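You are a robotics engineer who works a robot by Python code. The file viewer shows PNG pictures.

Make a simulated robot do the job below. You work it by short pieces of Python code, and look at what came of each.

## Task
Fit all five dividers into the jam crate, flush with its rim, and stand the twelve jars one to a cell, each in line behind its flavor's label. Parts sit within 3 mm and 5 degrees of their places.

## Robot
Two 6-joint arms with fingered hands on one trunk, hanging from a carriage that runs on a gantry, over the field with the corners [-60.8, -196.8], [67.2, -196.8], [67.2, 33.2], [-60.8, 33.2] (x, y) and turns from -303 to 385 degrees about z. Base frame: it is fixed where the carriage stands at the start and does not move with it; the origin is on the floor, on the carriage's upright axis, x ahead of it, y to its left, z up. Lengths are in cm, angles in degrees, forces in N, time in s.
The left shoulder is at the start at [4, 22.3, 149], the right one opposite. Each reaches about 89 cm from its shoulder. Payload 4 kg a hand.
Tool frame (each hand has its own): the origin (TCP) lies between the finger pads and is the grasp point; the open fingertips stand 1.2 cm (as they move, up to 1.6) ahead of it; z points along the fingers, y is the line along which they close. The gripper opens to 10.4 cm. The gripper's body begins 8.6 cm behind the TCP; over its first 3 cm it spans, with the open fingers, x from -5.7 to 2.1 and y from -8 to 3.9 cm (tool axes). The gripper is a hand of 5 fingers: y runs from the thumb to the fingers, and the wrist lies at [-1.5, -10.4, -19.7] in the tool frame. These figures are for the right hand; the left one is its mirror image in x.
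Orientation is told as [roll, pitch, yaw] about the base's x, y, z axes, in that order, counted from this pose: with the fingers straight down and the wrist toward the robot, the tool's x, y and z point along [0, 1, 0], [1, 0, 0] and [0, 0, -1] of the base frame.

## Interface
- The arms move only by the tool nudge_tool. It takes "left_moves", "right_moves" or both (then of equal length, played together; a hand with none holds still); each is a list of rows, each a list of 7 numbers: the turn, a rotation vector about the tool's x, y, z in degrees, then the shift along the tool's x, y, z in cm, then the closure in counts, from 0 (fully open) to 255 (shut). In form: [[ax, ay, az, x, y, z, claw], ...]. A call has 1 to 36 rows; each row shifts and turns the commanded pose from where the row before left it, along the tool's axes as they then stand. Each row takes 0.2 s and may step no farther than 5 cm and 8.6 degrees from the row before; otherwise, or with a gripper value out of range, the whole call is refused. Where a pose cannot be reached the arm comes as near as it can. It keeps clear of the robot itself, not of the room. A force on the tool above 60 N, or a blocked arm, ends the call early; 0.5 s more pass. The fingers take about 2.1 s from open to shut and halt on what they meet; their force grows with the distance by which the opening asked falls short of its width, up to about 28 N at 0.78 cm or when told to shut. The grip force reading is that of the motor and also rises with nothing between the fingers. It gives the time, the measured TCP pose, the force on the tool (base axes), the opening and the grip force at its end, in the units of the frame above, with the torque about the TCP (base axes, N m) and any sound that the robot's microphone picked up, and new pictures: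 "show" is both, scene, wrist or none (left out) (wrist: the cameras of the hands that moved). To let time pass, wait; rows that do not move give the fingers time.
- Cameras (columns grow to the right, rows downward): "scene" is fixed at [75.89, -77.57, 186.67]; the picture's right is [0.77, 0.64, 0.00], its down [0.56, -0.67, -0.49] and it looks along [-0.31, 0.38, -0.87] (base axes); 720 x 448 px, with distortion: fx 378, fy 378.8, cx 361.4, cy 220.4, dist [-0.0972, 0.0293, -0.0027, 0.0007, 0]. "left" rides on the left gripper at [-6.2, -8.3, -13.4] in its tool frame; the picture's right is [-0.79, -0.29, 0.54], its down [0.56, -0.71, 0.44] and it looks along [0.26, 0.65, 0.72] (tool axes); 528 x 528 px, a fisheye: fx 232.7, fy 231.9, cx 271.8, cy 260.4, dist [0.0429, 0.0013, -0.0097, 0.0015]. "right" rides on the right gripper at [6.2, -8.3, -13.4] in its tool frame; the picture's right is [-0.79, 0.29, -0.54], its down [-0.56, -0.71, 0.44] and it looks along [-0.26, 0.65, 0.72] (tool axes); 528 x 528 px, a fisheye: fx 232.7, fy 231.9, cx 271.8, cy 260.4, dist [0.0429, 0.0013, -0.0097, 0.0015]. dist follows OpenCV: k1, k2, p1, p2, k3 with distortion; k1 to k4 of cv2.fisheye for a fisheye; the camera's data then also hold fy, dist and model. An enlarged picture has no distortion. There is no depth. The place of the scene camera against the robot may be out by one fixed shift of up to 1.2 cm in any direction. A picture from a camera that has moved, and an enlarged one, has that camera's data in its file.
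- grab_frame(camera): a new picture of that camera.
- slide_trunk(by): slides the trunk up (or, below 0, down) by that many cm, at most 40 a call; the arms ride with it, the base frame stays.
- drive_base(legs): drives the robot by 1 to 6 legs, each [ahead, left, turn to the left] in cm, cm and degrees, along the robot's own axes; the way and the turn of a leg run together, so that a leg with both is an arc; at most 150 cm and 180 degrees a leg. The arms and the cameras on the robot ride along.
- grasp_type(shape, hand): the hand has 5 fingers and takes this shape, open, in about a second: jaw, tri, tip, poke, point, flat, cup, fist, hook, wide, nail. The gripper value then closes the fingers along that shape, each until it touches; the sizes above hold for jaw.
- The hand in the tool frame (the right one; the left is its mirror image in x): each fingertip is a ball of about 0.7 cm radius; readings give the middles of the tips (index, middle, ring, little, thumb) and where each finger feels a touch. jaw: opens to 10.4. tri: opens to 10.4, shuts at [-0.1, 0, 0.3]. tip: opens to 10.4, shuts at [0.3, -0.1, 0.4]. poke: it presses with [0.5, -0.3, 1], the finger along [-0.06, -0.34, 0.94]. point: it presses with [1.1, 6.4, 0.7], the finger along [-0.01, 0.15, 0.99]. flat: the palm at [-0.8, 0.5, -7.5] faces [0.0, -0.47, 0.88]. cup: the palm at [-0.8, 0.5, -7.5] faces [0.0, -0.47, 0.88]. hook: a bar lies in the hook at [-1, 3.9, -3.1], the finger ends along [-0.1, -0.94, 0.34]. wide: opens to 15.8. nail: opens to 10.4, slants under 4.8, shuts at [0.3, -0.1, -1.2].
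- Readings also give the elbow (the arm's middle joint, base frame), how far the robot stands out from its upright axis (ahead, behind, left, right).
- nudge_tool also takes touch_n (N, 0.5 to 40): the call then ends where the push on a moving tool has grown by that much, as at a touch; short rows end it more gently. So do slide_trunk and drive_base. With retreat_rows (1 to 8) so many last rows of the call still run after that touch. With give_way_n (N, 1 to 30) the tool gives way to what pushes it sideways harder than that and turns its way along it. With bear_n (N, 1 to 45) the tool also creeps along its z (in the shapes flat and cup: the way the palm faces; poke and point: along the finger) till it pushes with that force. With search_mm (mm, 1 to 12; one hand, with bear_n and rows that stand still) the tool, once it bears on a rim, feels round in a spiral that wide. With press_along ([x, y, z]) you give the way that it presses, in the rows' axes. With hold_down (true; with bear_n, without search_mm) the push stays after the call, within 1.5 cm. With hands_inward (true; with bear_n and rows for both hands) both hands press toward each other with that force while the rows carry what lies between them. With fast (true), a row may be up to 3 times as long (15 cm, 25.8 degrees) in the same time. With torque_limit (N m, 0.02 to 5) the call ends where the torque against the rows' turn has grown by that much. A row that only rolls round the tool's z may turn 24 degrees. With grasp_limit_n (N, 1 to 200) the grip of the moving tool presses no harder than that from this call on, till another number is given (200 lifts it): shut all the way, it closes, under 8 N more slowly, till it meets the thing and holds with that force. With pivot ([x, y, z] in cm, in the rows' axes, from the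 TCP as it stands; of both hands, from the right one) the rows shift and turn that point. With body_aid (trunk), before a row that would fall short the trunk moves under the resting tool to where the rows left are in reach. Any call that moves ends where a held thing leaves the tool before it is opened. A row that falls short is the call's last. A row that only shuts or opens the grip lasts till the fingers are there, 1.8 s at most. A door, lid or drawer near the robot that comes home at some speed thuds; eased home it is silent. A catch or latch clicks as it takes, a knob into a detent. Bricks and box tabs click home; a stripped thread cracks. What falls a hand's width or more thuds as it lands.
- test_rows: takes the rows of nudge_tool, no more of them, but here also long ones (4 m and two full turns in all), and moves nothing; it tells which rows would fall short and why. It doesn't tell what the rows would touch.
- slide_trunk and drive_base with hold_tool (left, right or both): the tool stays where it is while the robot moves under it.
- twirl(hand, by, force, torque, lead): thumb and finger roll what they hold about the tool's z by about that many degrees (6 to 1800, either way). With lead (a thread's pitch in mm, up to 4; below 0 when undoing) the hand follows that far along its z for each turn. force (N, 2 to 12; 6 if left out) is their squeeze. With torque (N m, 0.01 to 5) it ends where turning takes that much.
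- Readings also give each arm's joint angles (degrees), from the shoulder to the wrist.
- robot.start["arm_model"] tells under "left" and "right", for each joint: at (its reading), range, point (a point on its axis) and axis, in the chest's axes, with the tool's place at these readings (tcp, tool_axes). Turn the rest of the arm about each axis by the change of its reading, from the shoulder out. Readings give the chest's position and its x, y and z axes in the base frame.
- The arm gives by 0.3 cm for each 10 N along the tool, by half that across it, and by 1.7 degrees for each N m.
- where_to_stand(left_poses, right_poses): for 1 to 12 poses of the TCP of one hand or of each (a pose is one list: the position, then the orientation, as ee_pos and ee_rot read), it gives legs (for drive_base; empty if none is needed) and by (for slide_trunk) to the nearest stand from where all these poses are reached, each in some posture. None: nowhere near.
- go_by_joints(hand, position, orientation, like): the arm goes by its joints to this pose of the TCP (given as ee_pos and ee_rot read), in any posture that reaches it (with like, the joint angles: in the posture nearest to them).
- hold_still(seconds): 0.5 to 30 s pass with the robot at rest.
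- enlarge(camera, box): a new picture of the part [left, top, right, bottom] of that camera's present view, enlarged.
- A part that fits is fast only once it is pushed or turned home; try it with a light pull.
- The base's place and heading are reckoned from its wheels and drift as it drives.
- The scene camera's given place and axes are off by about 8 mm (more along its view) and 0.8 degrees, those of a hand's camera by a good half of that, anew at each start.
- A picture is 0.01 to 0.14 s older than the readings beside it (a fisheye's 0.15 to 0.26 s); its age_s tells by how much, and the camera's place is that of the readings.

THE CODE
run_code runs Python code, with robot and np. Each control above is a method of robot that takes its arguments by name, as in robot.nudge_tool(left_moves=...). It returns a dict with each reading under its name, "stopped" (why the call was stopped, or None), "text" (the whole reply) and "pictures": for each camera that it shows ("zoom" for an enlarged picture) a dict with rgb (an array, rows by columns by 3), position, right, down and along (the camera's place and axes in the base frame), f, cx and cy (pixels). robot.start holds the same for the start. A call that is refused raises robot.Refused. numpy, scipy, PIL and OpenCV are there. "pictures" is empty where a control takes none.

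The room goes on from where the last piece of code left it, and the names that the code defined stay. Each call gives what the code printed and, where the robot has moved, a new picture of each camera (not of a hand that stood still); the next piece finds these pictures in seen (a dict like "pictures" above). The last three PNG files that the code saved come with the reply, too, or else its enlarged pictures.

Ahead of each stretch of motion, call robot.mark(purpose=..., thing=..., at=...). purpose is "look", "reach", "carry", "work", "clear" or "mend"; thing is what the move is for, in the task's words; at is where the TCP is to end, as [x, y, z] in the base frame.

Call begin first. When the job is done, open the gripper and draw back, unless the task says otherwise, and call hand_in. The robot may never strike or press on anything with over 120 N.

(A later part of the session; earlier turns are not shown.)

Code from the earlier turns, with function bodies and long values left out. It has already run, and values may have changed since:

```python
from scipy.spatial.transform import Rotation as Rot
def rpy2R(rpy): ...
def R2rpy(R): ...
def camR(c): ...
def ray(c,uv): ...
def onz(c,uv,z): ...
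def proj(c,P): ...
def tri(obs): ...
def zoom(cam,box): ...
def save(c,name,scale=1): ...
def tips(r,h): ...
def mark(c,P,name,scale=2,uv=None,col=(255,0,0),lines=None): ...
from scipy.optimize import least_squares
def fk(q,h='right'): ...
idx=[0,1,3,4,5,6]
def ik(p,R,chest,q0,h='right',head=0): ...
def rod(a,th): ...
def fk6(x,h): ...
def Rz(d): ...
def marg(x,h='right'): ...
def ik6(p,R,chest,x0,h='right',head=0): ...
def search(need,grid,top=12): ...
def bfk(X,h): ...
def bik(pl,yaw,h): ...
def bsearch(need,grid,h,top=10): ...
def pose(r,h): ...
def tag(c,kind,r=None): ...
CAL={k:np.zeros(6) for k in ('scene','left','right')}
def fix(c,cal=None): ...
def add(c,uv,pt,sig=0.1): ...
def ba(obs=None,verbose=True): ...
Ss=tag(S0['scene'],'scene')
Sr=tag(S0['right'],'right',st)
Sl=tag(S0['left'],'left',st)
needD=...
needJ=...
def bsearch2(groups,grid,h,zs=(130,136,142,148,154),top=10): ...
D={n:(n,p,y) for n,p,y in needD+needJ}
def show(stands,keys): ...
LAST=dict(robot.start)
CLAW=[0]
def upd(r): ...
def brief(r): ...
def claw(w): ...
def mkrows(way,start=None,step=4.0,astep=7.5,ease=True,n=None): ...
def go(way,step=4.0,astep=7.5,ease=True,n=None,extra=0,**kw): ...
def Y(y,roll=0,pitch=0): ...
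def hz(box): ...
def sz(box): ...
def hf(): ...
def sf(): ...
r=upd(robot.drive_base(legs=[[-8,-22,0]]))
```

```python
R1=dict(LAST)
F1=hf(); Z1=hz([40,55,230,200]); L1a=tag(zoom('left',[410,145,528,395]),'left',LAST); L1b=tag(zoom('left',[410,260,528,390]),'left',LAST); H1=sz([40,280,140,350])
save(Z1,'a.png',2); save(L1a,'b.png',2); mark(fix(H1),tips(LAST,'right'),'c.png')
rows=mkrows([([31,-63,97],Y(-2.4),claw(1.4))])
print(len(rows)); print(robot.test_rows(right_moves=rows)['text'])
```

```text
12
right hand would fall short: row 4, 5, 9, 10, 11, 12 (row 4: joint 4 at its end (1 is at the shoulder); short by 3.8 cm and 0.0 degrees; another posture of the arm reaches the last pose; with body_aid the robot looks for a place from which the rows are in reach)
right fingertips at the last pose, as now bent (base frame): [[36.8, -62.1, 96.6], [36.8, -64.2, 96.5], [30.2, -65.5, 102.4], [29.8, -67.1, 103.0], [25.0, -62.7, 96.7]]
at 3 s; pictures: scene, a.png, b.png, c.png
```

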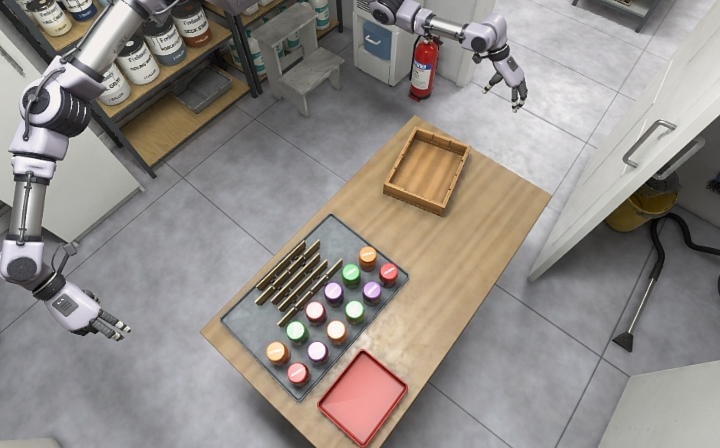

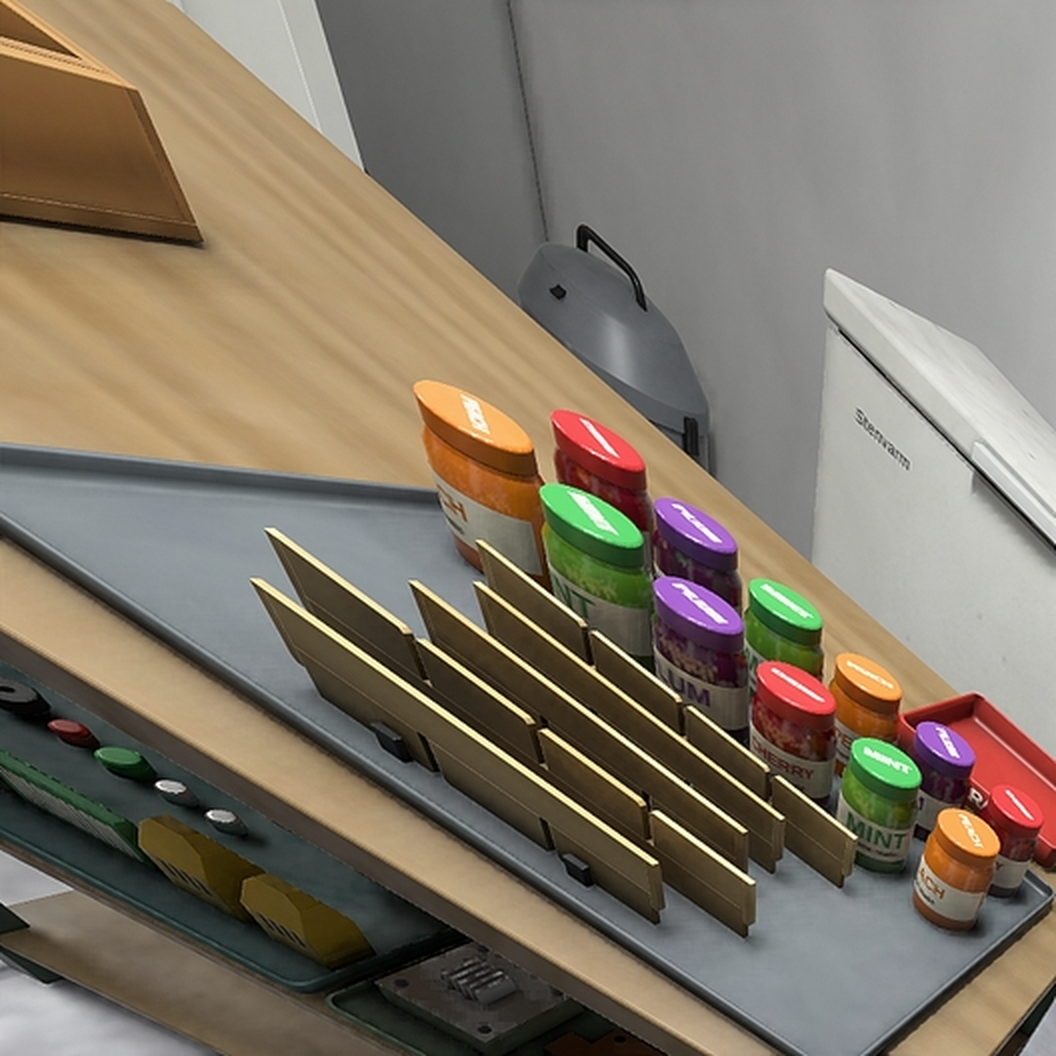

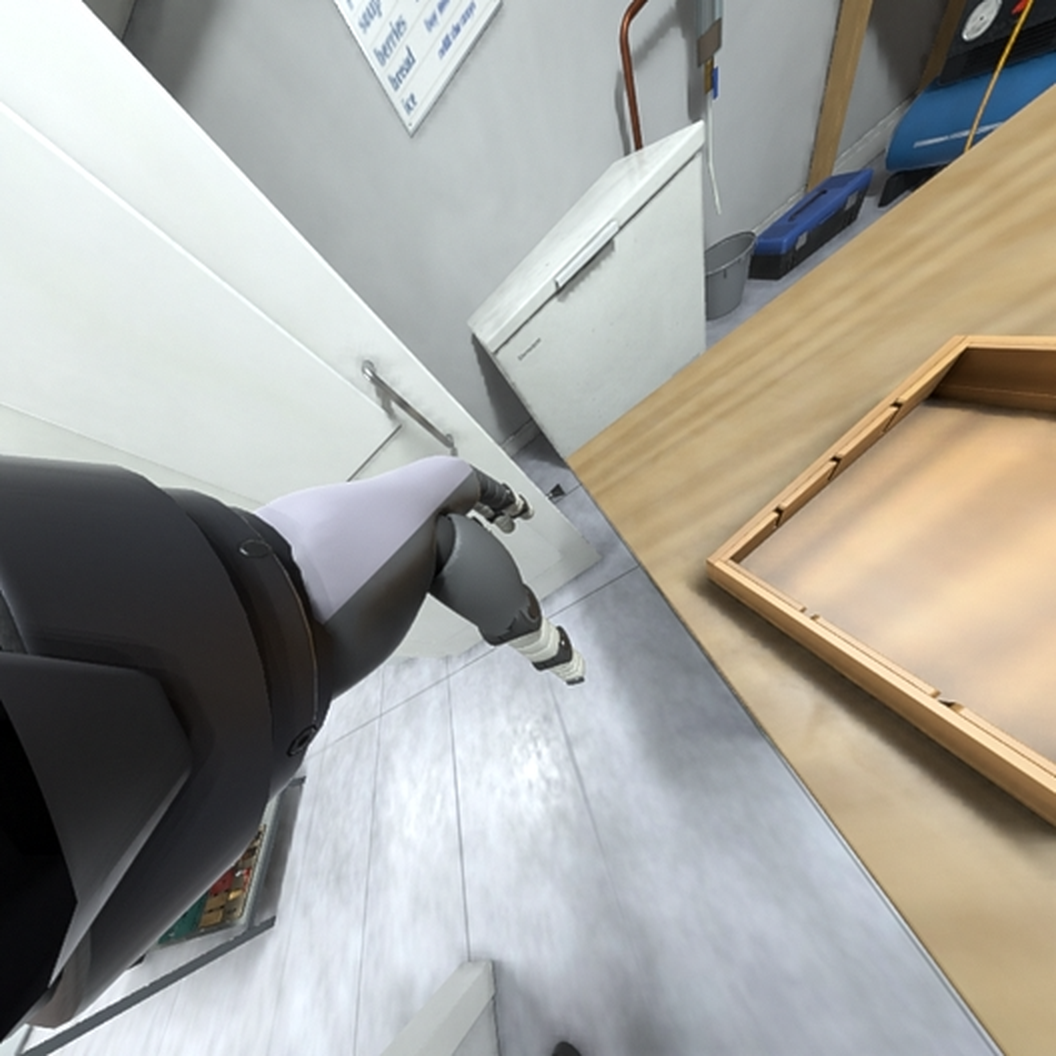

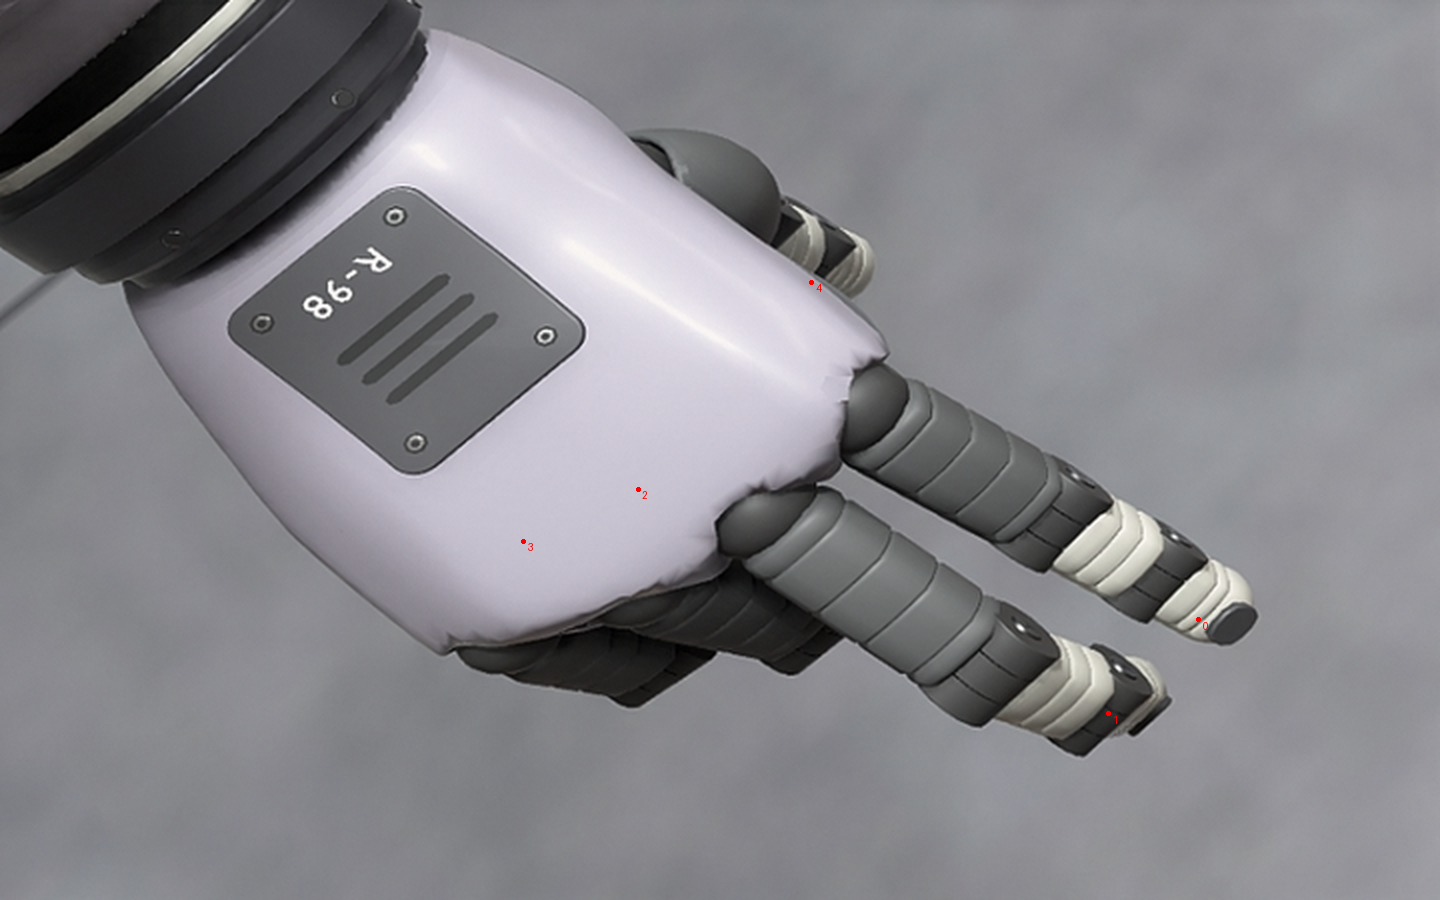

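```python
def chest(): return np.array(LAST['chest position'])
def qnow(): return np.array(LAST['right_joint angles'])[idx]
def jpath(p,R,x0=None,n=14):
    q0=qnow(); q1,e=ik6(p,R,chest(),x0 if x0 is not None else q0); print('q1',q1,e)
    out=[]
    for u in np.linspace(0,1,n+1)[1:]:
        P,Q,_,_=fk6(q0+u*(q1-q0),'right'); out.append((P+chest(),Q))
    return out
pp=jpath(np.array([31,-63,97.]),Y(-2.4),[-17,30,100,21,-49,12])
for P,Q in pp: print(P,R2rpy(Q))
way=[(P,Q,claw(10.4-9*(i+1)/len(pp))) for i,(P,Q) in enumerate(pp)]
rows=mkrows(way); print(len(rows)); print(robot.test_rows(right_moves=rows)['text'])
```

```text
q1 [-19.46  30.63 108.72  19.6  -50.79  15.31] 0.0022397978412907545
[ 14.8  -98.09  98.46] [3.58 4.47 1.99]
[ 14.69 -94.83  95.76] [6.37 8.47 4.02]
[ 14.77 -91.7   93.49] [ 8.42 11.93  5.97]
[ 15.09 -88.71  91.62] [ 9.71 14.79  7.69]
[ 15.69 -85.81  90.13] [10.27 16.99  9.05]
[ 16.59 -83.    89.02] [10.13 18.47  9.92]
[ 17.78 -80.25  88.32] [ 9.36 19.19 10.23]
[ 19.25 -77.56  88.04] [ 8.08 19.07  9.94]
[ 20.96 -74.9   88.21] [ 6.44 18.08  9.07]
[ 22.87 -72.3   88.87] [ 4.65 16.19  7.65]
[ 24.91 -69.78  90.06] [ 2.91 13.39  5.76]
[ 27.   -67.36  91.81] [1.43 9.72 3.45]
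[ 29.07 -65.08  94.12] [0.4  5.22 0.73]
[ 31. -63.  97.] [ 0.   0.  -2.4]
14
every row is in reach
right fingertips at the last pose, as now bent (base frame): [[36.8, -62.1, 96.6], [36.9, -64.2, 96.5], [30.2, -65.6, 102.4], [29.8, -67.1, 103.0], [25.0, -62.7, 96.7]]
at 3 s; pictures: scene
```

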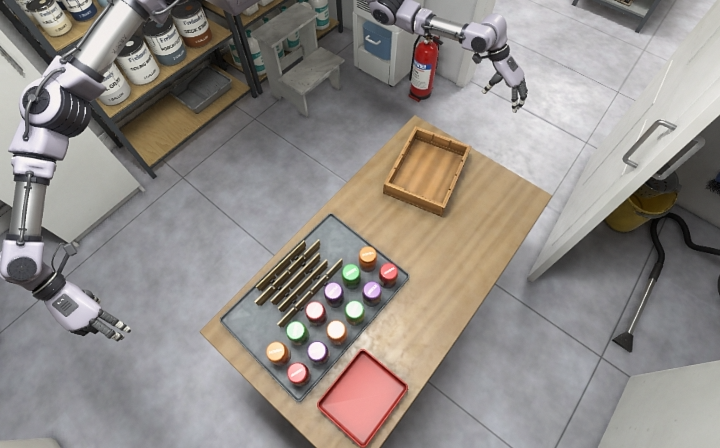

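```python
bump=np.sin(np.linspace(0,np.pi,15))[1:]*5
way=[(P+[0,0,b],Q,claw(10.4-9*(i+1)/len(pp))) for i,((P,Q),b) in enumerate(zip(pp,bump))]
t=robot.test_rows(right_moves=mkrows(way))['text']; print(t)
if t.startswith('every'):
    r=go(way[:9]); print(way[8][0],R2rpy(way[8][1])); R2=dict(LAST)
    F2=hf(); Z2=hz([60,60,300,300]); H2=sf()
    save(Z2,'a.png',2)
```

```text
every row is in reach
right fingertips at the last pose, as now bent (base frame): [[36.8, -62.1, 96.6], [36.8, -64.2, 96.5], [30.2, -65.6, 102.4], [29.8, -67.1, 103.0], [25.0, -62.7, 96.7]]
t 5.1 stop: None | pos [20.84, -74.84, 92.6] rot [6.4, 18.0, 9.1] F [-0.3, -0.2, 0.7] T [0.0, -0.01, 0.0] w 4.76 gf 0.0 q [-24.8, 53.5, 0.0, 92.8, 62.1, -48.8, -9.1] chest [-8.16, -21.74, 149.01] {}
[ 20.96 -74.9   92.71] [ 6.44 18.08  9.07]
at 5 s; pictures: scene, right, a.png
```

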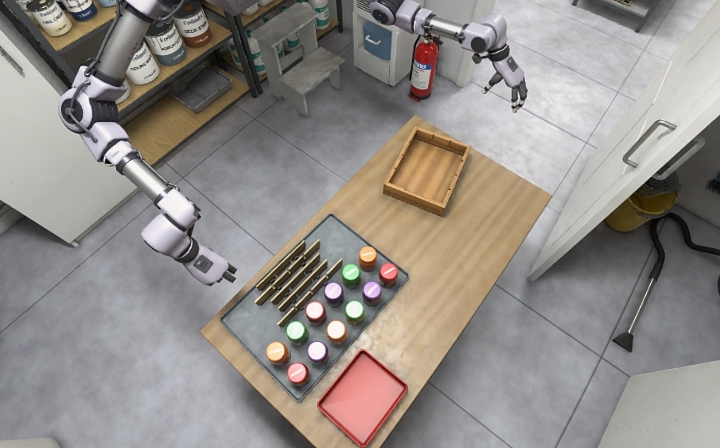

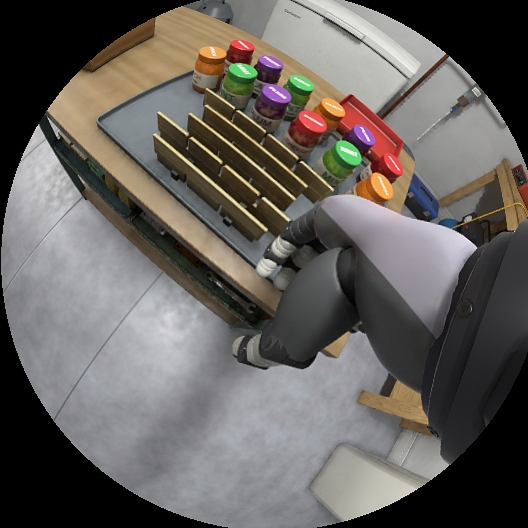

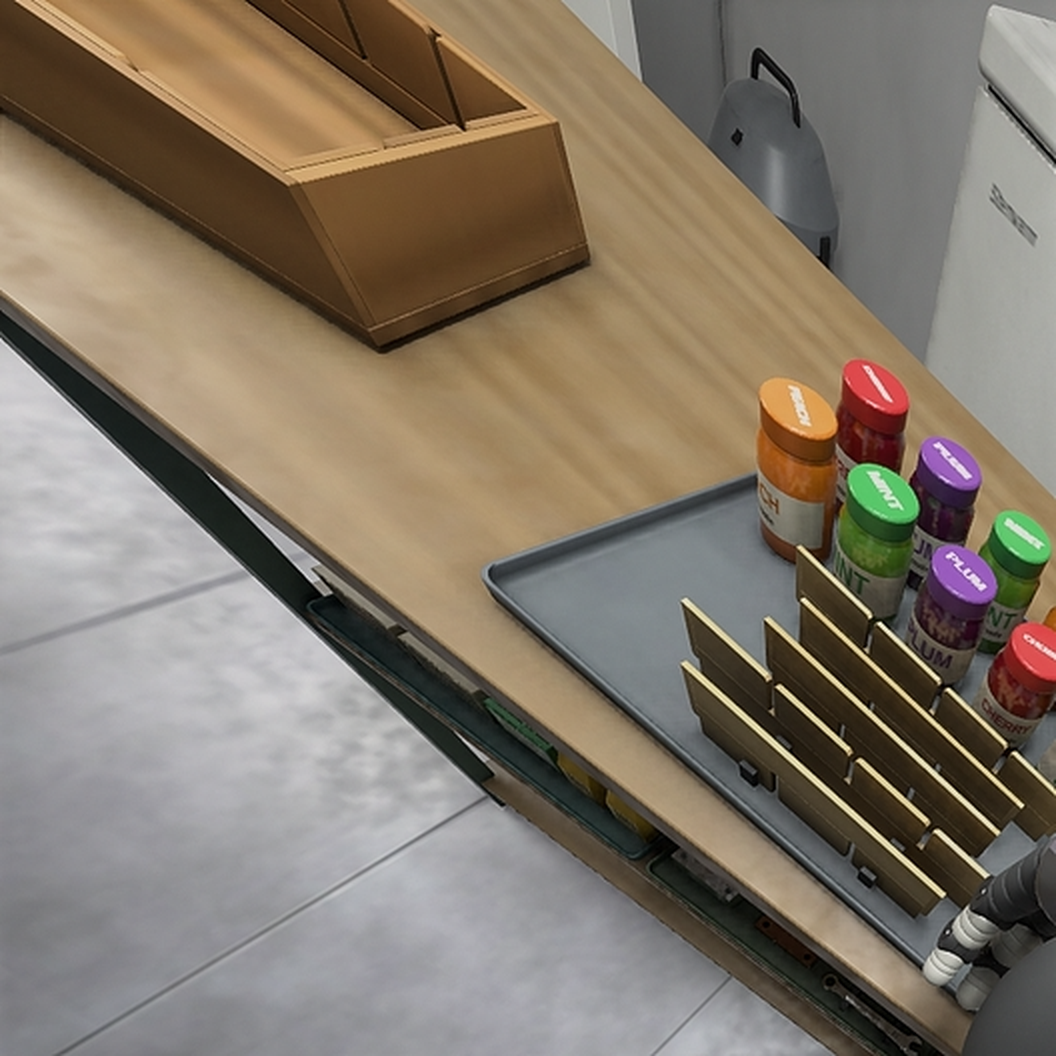

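```python
Z2a=hz([145,80,335,250]); Z2b=hz([185,35,320,140]); Z2c=hz([280,95,410,210]); Z2t=hz([220,240,330,370]); H2=sz([170,235,250,295])
SD=[sz([250,235,330,285]),sz([250,275,345,335]),sz([315,240,405,300]),sz([295,275,385,345]),sz([260,315,345,390])]
r=go(way[9:]); print(way[-1][0]); R3=dict(LAST); print(r['right_fingertips'])
F3=hf(); H3=sz([215,215,315,300]); save(H3,'a.png',2)
Z3t=hz([215,230,330,350]); mark(fix(Z3t),tips(LAST,'right'),'b.png')
```

```text
t 6.8 stop: None | pos [31.21, -63.16, 97.07] rot [-0.2, 0.2, -2.7] F [0.4, 0.0, -0.4] T [0.0, 0.0, 0.03] w 1.7 gf 9.6 q [-19.0, 30.4, 0.0, 108.6, 19.4, -51.3, 15.1] chest [-8.15, -21.73, 149.01] {}
[ 31. -63.  97.]
[[0.71, 1.2, 0.31], [-0.98, 1.21, 0.19], [-2.66, -0.69, -5.75], [-4.18, -0.99, -6.31], [0.11, -0.57, 0.04]]
at 7 s; pictures: scene, right, a.png, b.png
```

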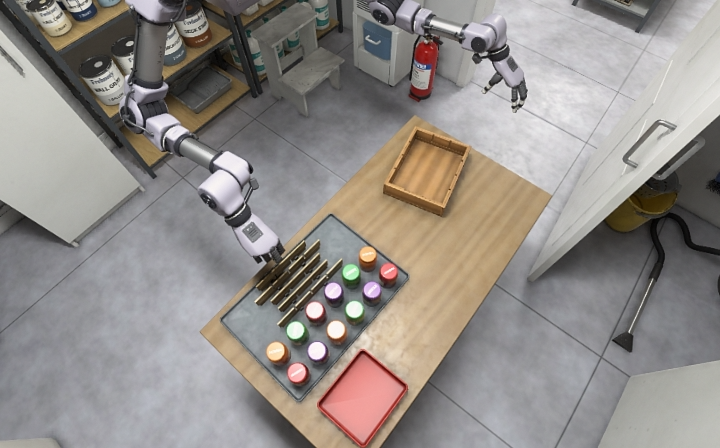

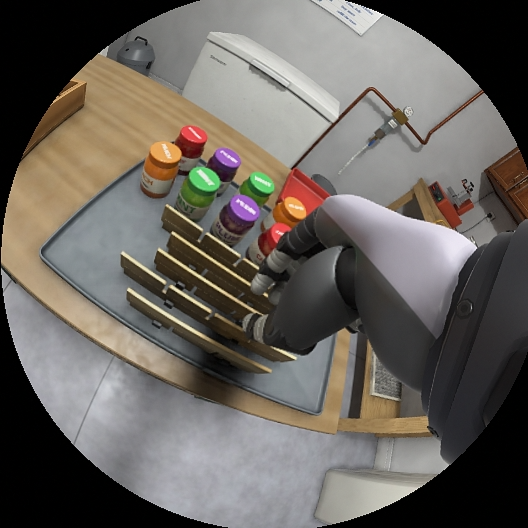

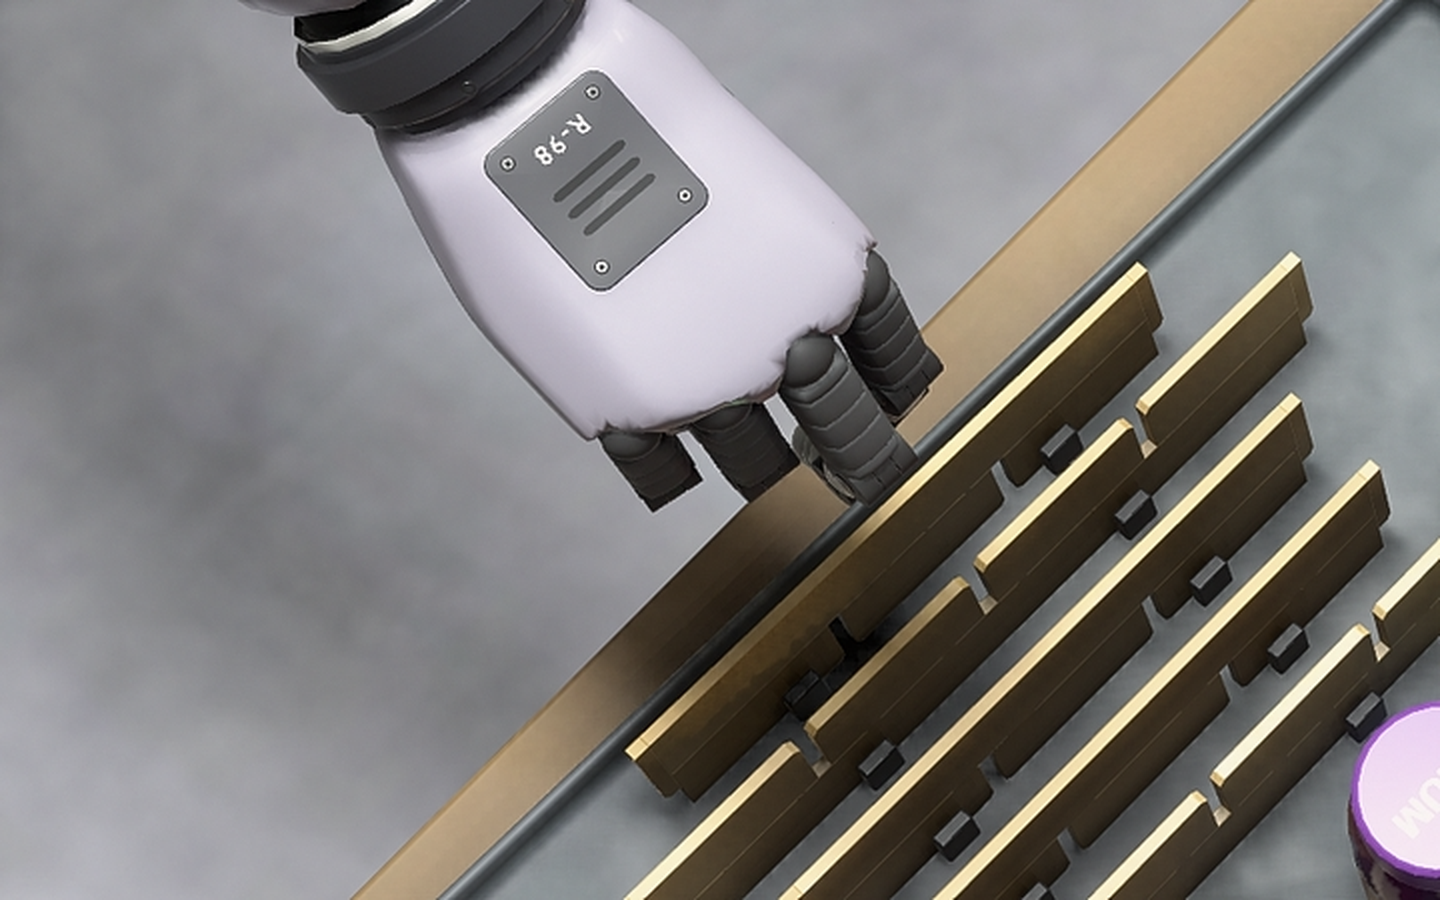

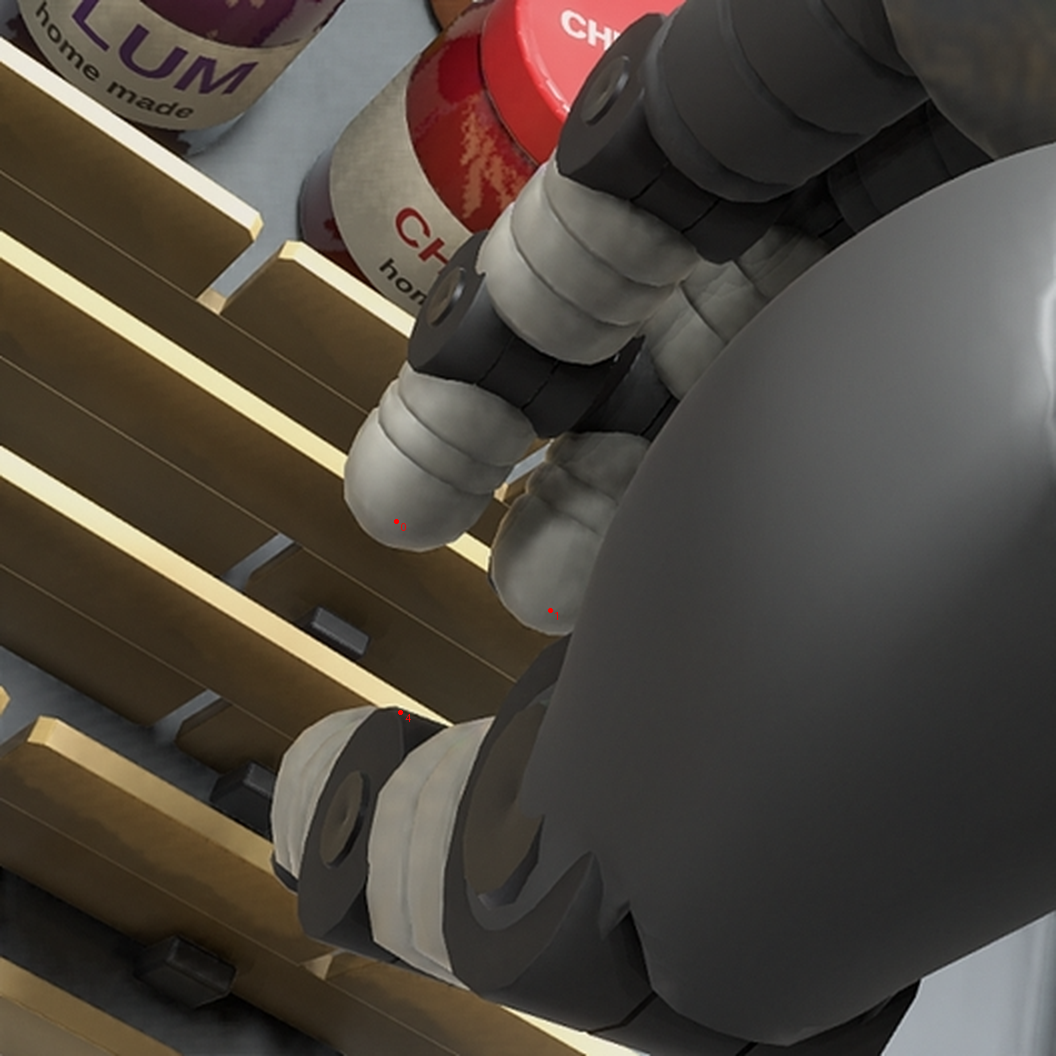

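```python
r=upd(robot.hold_still(seconds=0.5)); brief(r); print(r['right_fingertips']); R3=dict(LAST)
F3=hf(); Z3t=hz([215,230,330,350]); mark(fix(Z3t),tips(LAST,'right'),'b.png')
Z3a=hz([110,195,260,345]); Z3b=hz([135,110,275,250]); Z3c=hz([190,290,310,390]); H3=sz([215,215,315,300])
save(Z3a,'a.png',2); save(Z2a,'c.png',2)
```

```text
t 7.3 stop: None | pos [31.18, -63.17, 97.03] rot [-0.2, 0.0, -2.5] F [0.7, 0.1, 0.5] T [-0.01, -0.02, -0.01] w 1.22 gf 0.0 q [-19.0, 30.5, 0.0, 108.6, 19.5, -51.3, 15.1] chest [-8.16, -21.73, 149.01] {}
[[0.66, 1.4, 0.39], [-1.05, 1.43, 0.4], [-2.71, -0.73, -5.47], [-4.2, -1.06, -6.13], [-0.03, -1.38, 0.38]]
at 7 s; pictures: scene, right, b.png, a.png, c.png
```

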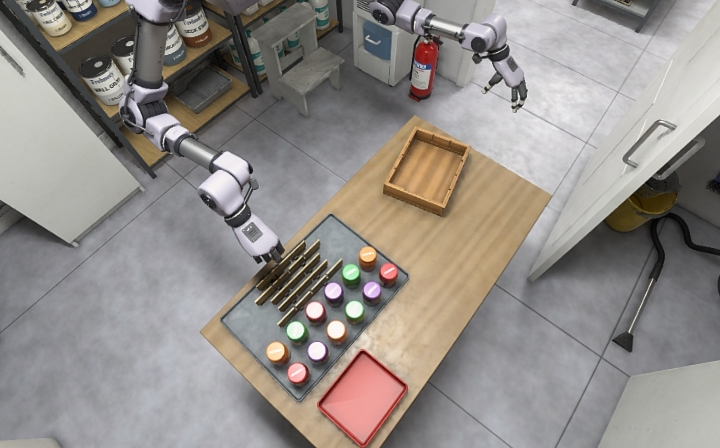

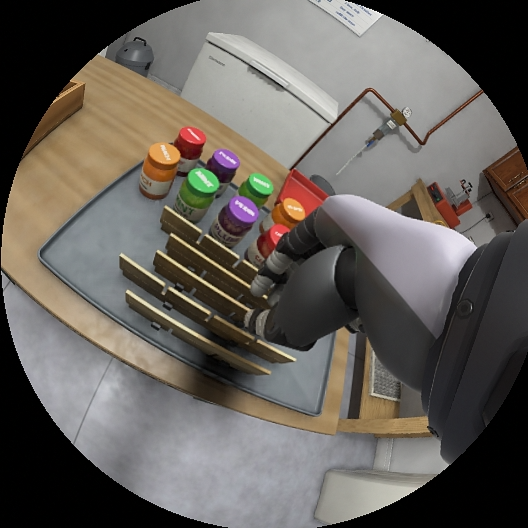

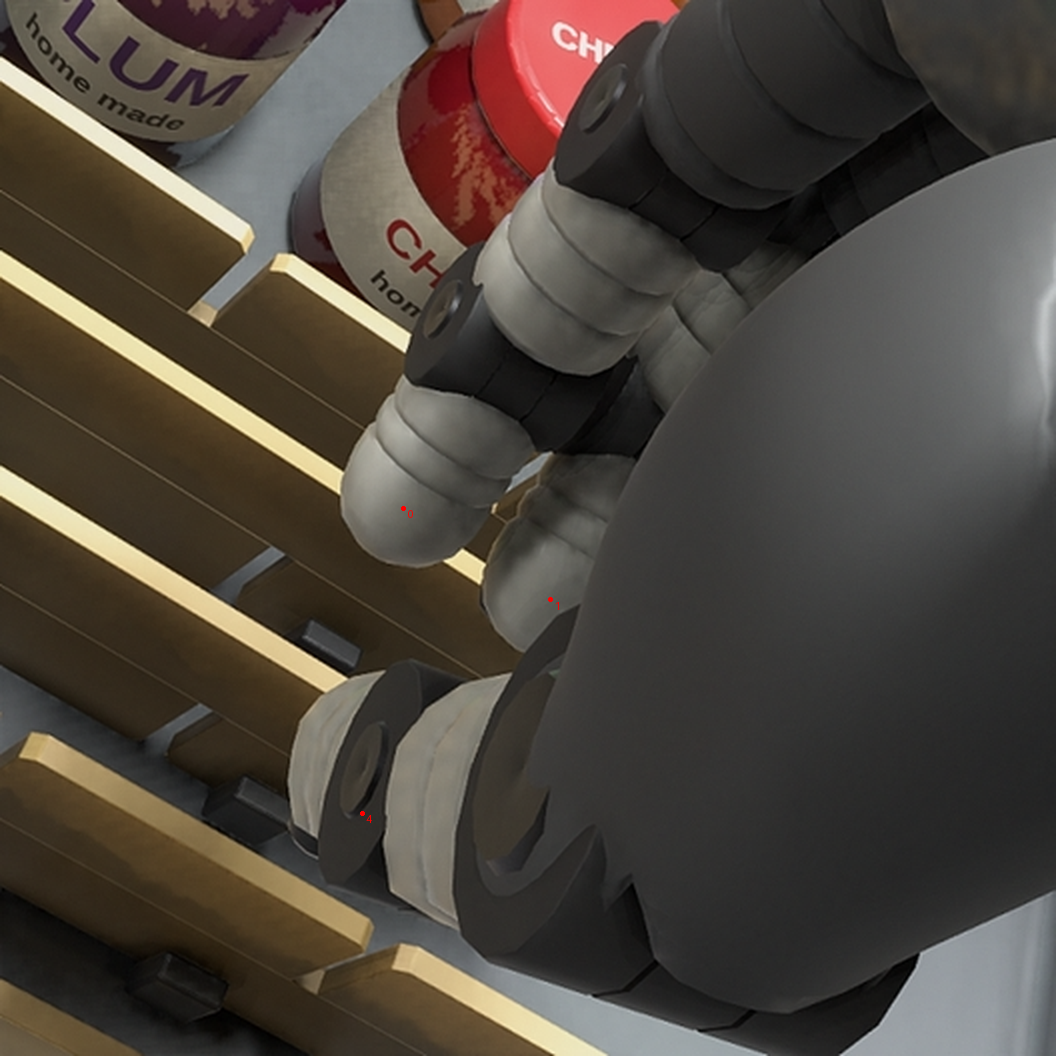

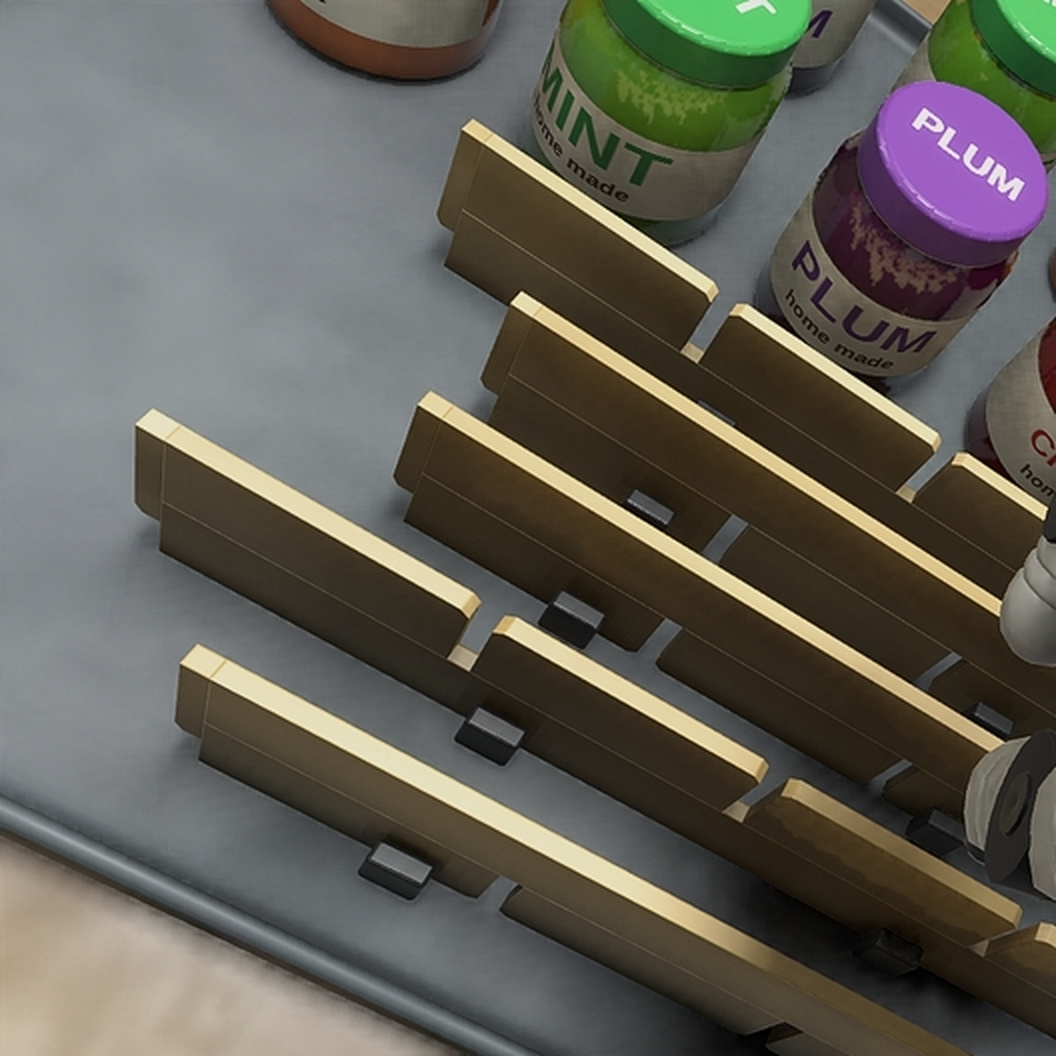

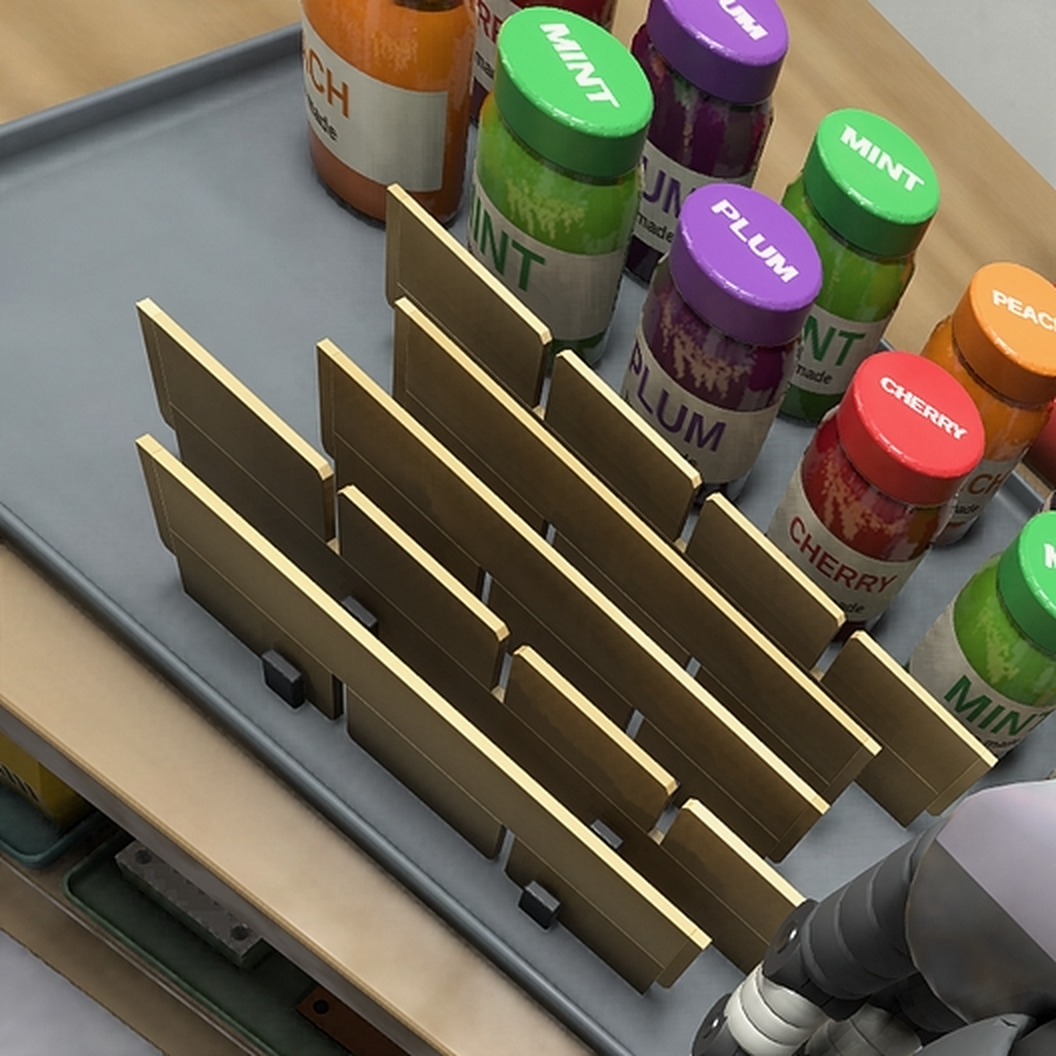

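```python
POSES={}  # id -> (p,R,sig_t,sig_r)
OB=[]     # (cam, poseid or None, uv, kind, what, sig)   kind: 'w' world point name, 't' tool point (name or xyz) with hand pose id
def addpose(i,r,st_=.07,sr=.08,h='right'): POSES[i]=(*pose(r,h),st_,sr)
def ow(c,pid,uv,name,sig=.07,s=2): OB.append((c,pid,(np.array(uv,float)+.5)/s-.5,'w',name,None,sig))
def ot(c,pid,uv,pt,hp,sig=.07,s=2): OB.append((c,pid,(np.array(uv,float)+.5)/s-.5,'t',pt,hp,sig))
PW={};PTL={};PC={}
def ba2(verbose=True):
    ks=['scene','left','right']; pids=list(POSES)
    wn=sorted({o[4] for o in OB if o[3]=='w'}); wn=[n for n in wn if sum(1 for o in OB if o[3]=='w' and o[4]==n)>1]
    tn=sorted({o[4] for o in OB if o[3]=='t' and isinstance(o[4],str)})
    ob=[o for o in OB if o[3]=='t' or o[4] in wn]
    W0=[PW[n] if n in PW else tri([(fix(o[0]),o[2]) for o in ob if o[3]=='w' and o[4]==n])[0] for n in wn]
    T0=[PTL.get(n,np.array([-1.5,-1,-12.])) for n in tn]
    Dn=np.array([ray(o[0],o[2])[0] for o in ob]); O=np.array([o[0]['position'] for o in ob]); ki=np.array([ks.index(o[0]['kind']) for o in ob]); sg=np.radians([o[6] for o in ob])
    Pp=np.array([POSES[i][0] for i in pids]+[np.zeros(3)]); PR=np.array([POSES[i][1] for i in pids]+[np.eye(3)]); Ps=np.array([[POSES[i][2]]*3+[POSES[i][3]]*3 for i in pids])
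    ci=np.array([pids.index(o[1]) if o[1] is not None else len(pids) for o in ob]); hi=np.array([pids.index(o[5]) if o[3]=='t' else len(pids) for o in ob])
    Dl=np.einsum('nji,nj->ni',PR[ci],Dn); Ol=np.einsum('nji,nj->ni',PR[ci],O-Pp[ci])
    for j,o in enumerate(ob):
        if o[0]['kind']!='scene':
            k=o[0]['kind']; Ol[j]=MOUNT[k][0]; Dl[j]=MOUNT[k][1]@(camR(o[0])@Dn[j])
    al=wn+tn; pi=np.array([(wn.index(o[4]) if o[3]=='w' else len(wn)+tn.index(o[4])) if isinstance(o[4],str) else -1 for o in ob]); K=np.array([np.zeros(3) if isinstance(o[4],str) else o[4] for o in ob])
    n0=18+6*len(pids)
    def f(x,raw=False):
        c=x[:18].reshape(3,6); pc=x[18:n0].reshape(-1,6); P=x[n0:].reshape(-1,3); pc1=np.r_[pc,np.zeros((1,6))]
        dR=Rot.from_rotvec(np.radians(c[:,3:])).as_matrix(); RR=Rot.from_rotvec(np.radians(pc1[:,3:])).as_matrix()@PR; pp_=Pp+pc1[:,:3]
        d=np.einsum('nij,nj->ni',RR[ci]@dR[ki],Dl); o=pp_[ci]+np.einsum('nij,nj->ni',RR[ci],Ol+c[ki,:3])
        X=np.where((pi>=0)[:,None],P[pi],K); X=pp_[hi]+np.einsum('nij,nj->ni',RR[hi],X)
        v=X-o; v/=np.linalg.norm(v,axis=1,keepdims=True)
        if raw: return np.degrees(np.linalg.norm(v-d,axis=1))
        return np.r_[((v-d)/sg[:,None]).ravel(),(c/np.array([[1.2]*3+[.8]*3,[.45]*3+[.5]*3,[.45]*3+[.5]*3])).ravel(),(pc/Ps).ravel()]
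    s=least_squares(f,np.r_[np.concatenate([CAL[k] for k in ks]),np.concatenate([PC.get(i,np.zeros(6)) for i in pids]),np.ravel(W0),np.ravel(T0)],loss='soft_l1',f_scale=2,max_nfev=60)
    for i,k in enumerate(ks): CAL[k]=s.x[6*i:6*i+6]
    for i,k in enumerate(pids): PC[k]=s.x[18+6*i:24+6*i]
    P=s.x[n0:].reshape(-1,3); PW.update(zip(wn,P)); PTL.update(zip(tn,P[len(wn):])); r=f(s.x,True)
    if verbose:
        sd=np.sqrt(np.diag(np.linalg.pinv(s.jac.T@s.jac)))
        for i,k in enumerate(ks): print(k,CAL[k],'+-',sd[6*i:6*i+6])
        print(PC); print('rms',np.sqrt((r**2).mean()).round(3),'worst',[(ob[i][4] if isinstance(ob[i][4],str) else 'tip',ob[i][0]['kind'],ob[i][1],round(float(r[i]),2)) for i in np.argsort(-r/np.degrees(sg))[:6]])
def orth(M):
    U,_,V=np.linalg.svd(M); return U@V
for c in (Sr,F1,F2,F3): print(c['tR'].T@(c['position']-c['tp']),np.degrees(Rot.from_matrix(orth(c['tR'].T@camR(c).T)).as_rotvec()))
MOUNT={'right':(np.array([6.2,-8.3,-13.4]),orth(np.mean([c['tR'].T@camR(c).T for c in (Sr,F1,F2,F3)],0))),'left':(np.array([-6.2,-8.3,-13.4]),orth(Sl['tR'].T@camR(Sl).T))}
mark(fix(Z3c),None,'a.png'); mark(fix(SD[1]),None,'b.png'); mark(fix(H2),None,'c.png')
```

```text
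[  6.28  -8.44 -13.42] [-35.22  47.46 140.75]
[  6.24  -8.4  -13.36] [-35.23  47.52 140.88]
[  6.24  -8.18 -13.42] [-35.12  47.36 140.69]
[  6.3   -8.32 -13.43] [-35.07  47.33 140.85]
at 7 s; pictures: a.png, b.png, c.png
```

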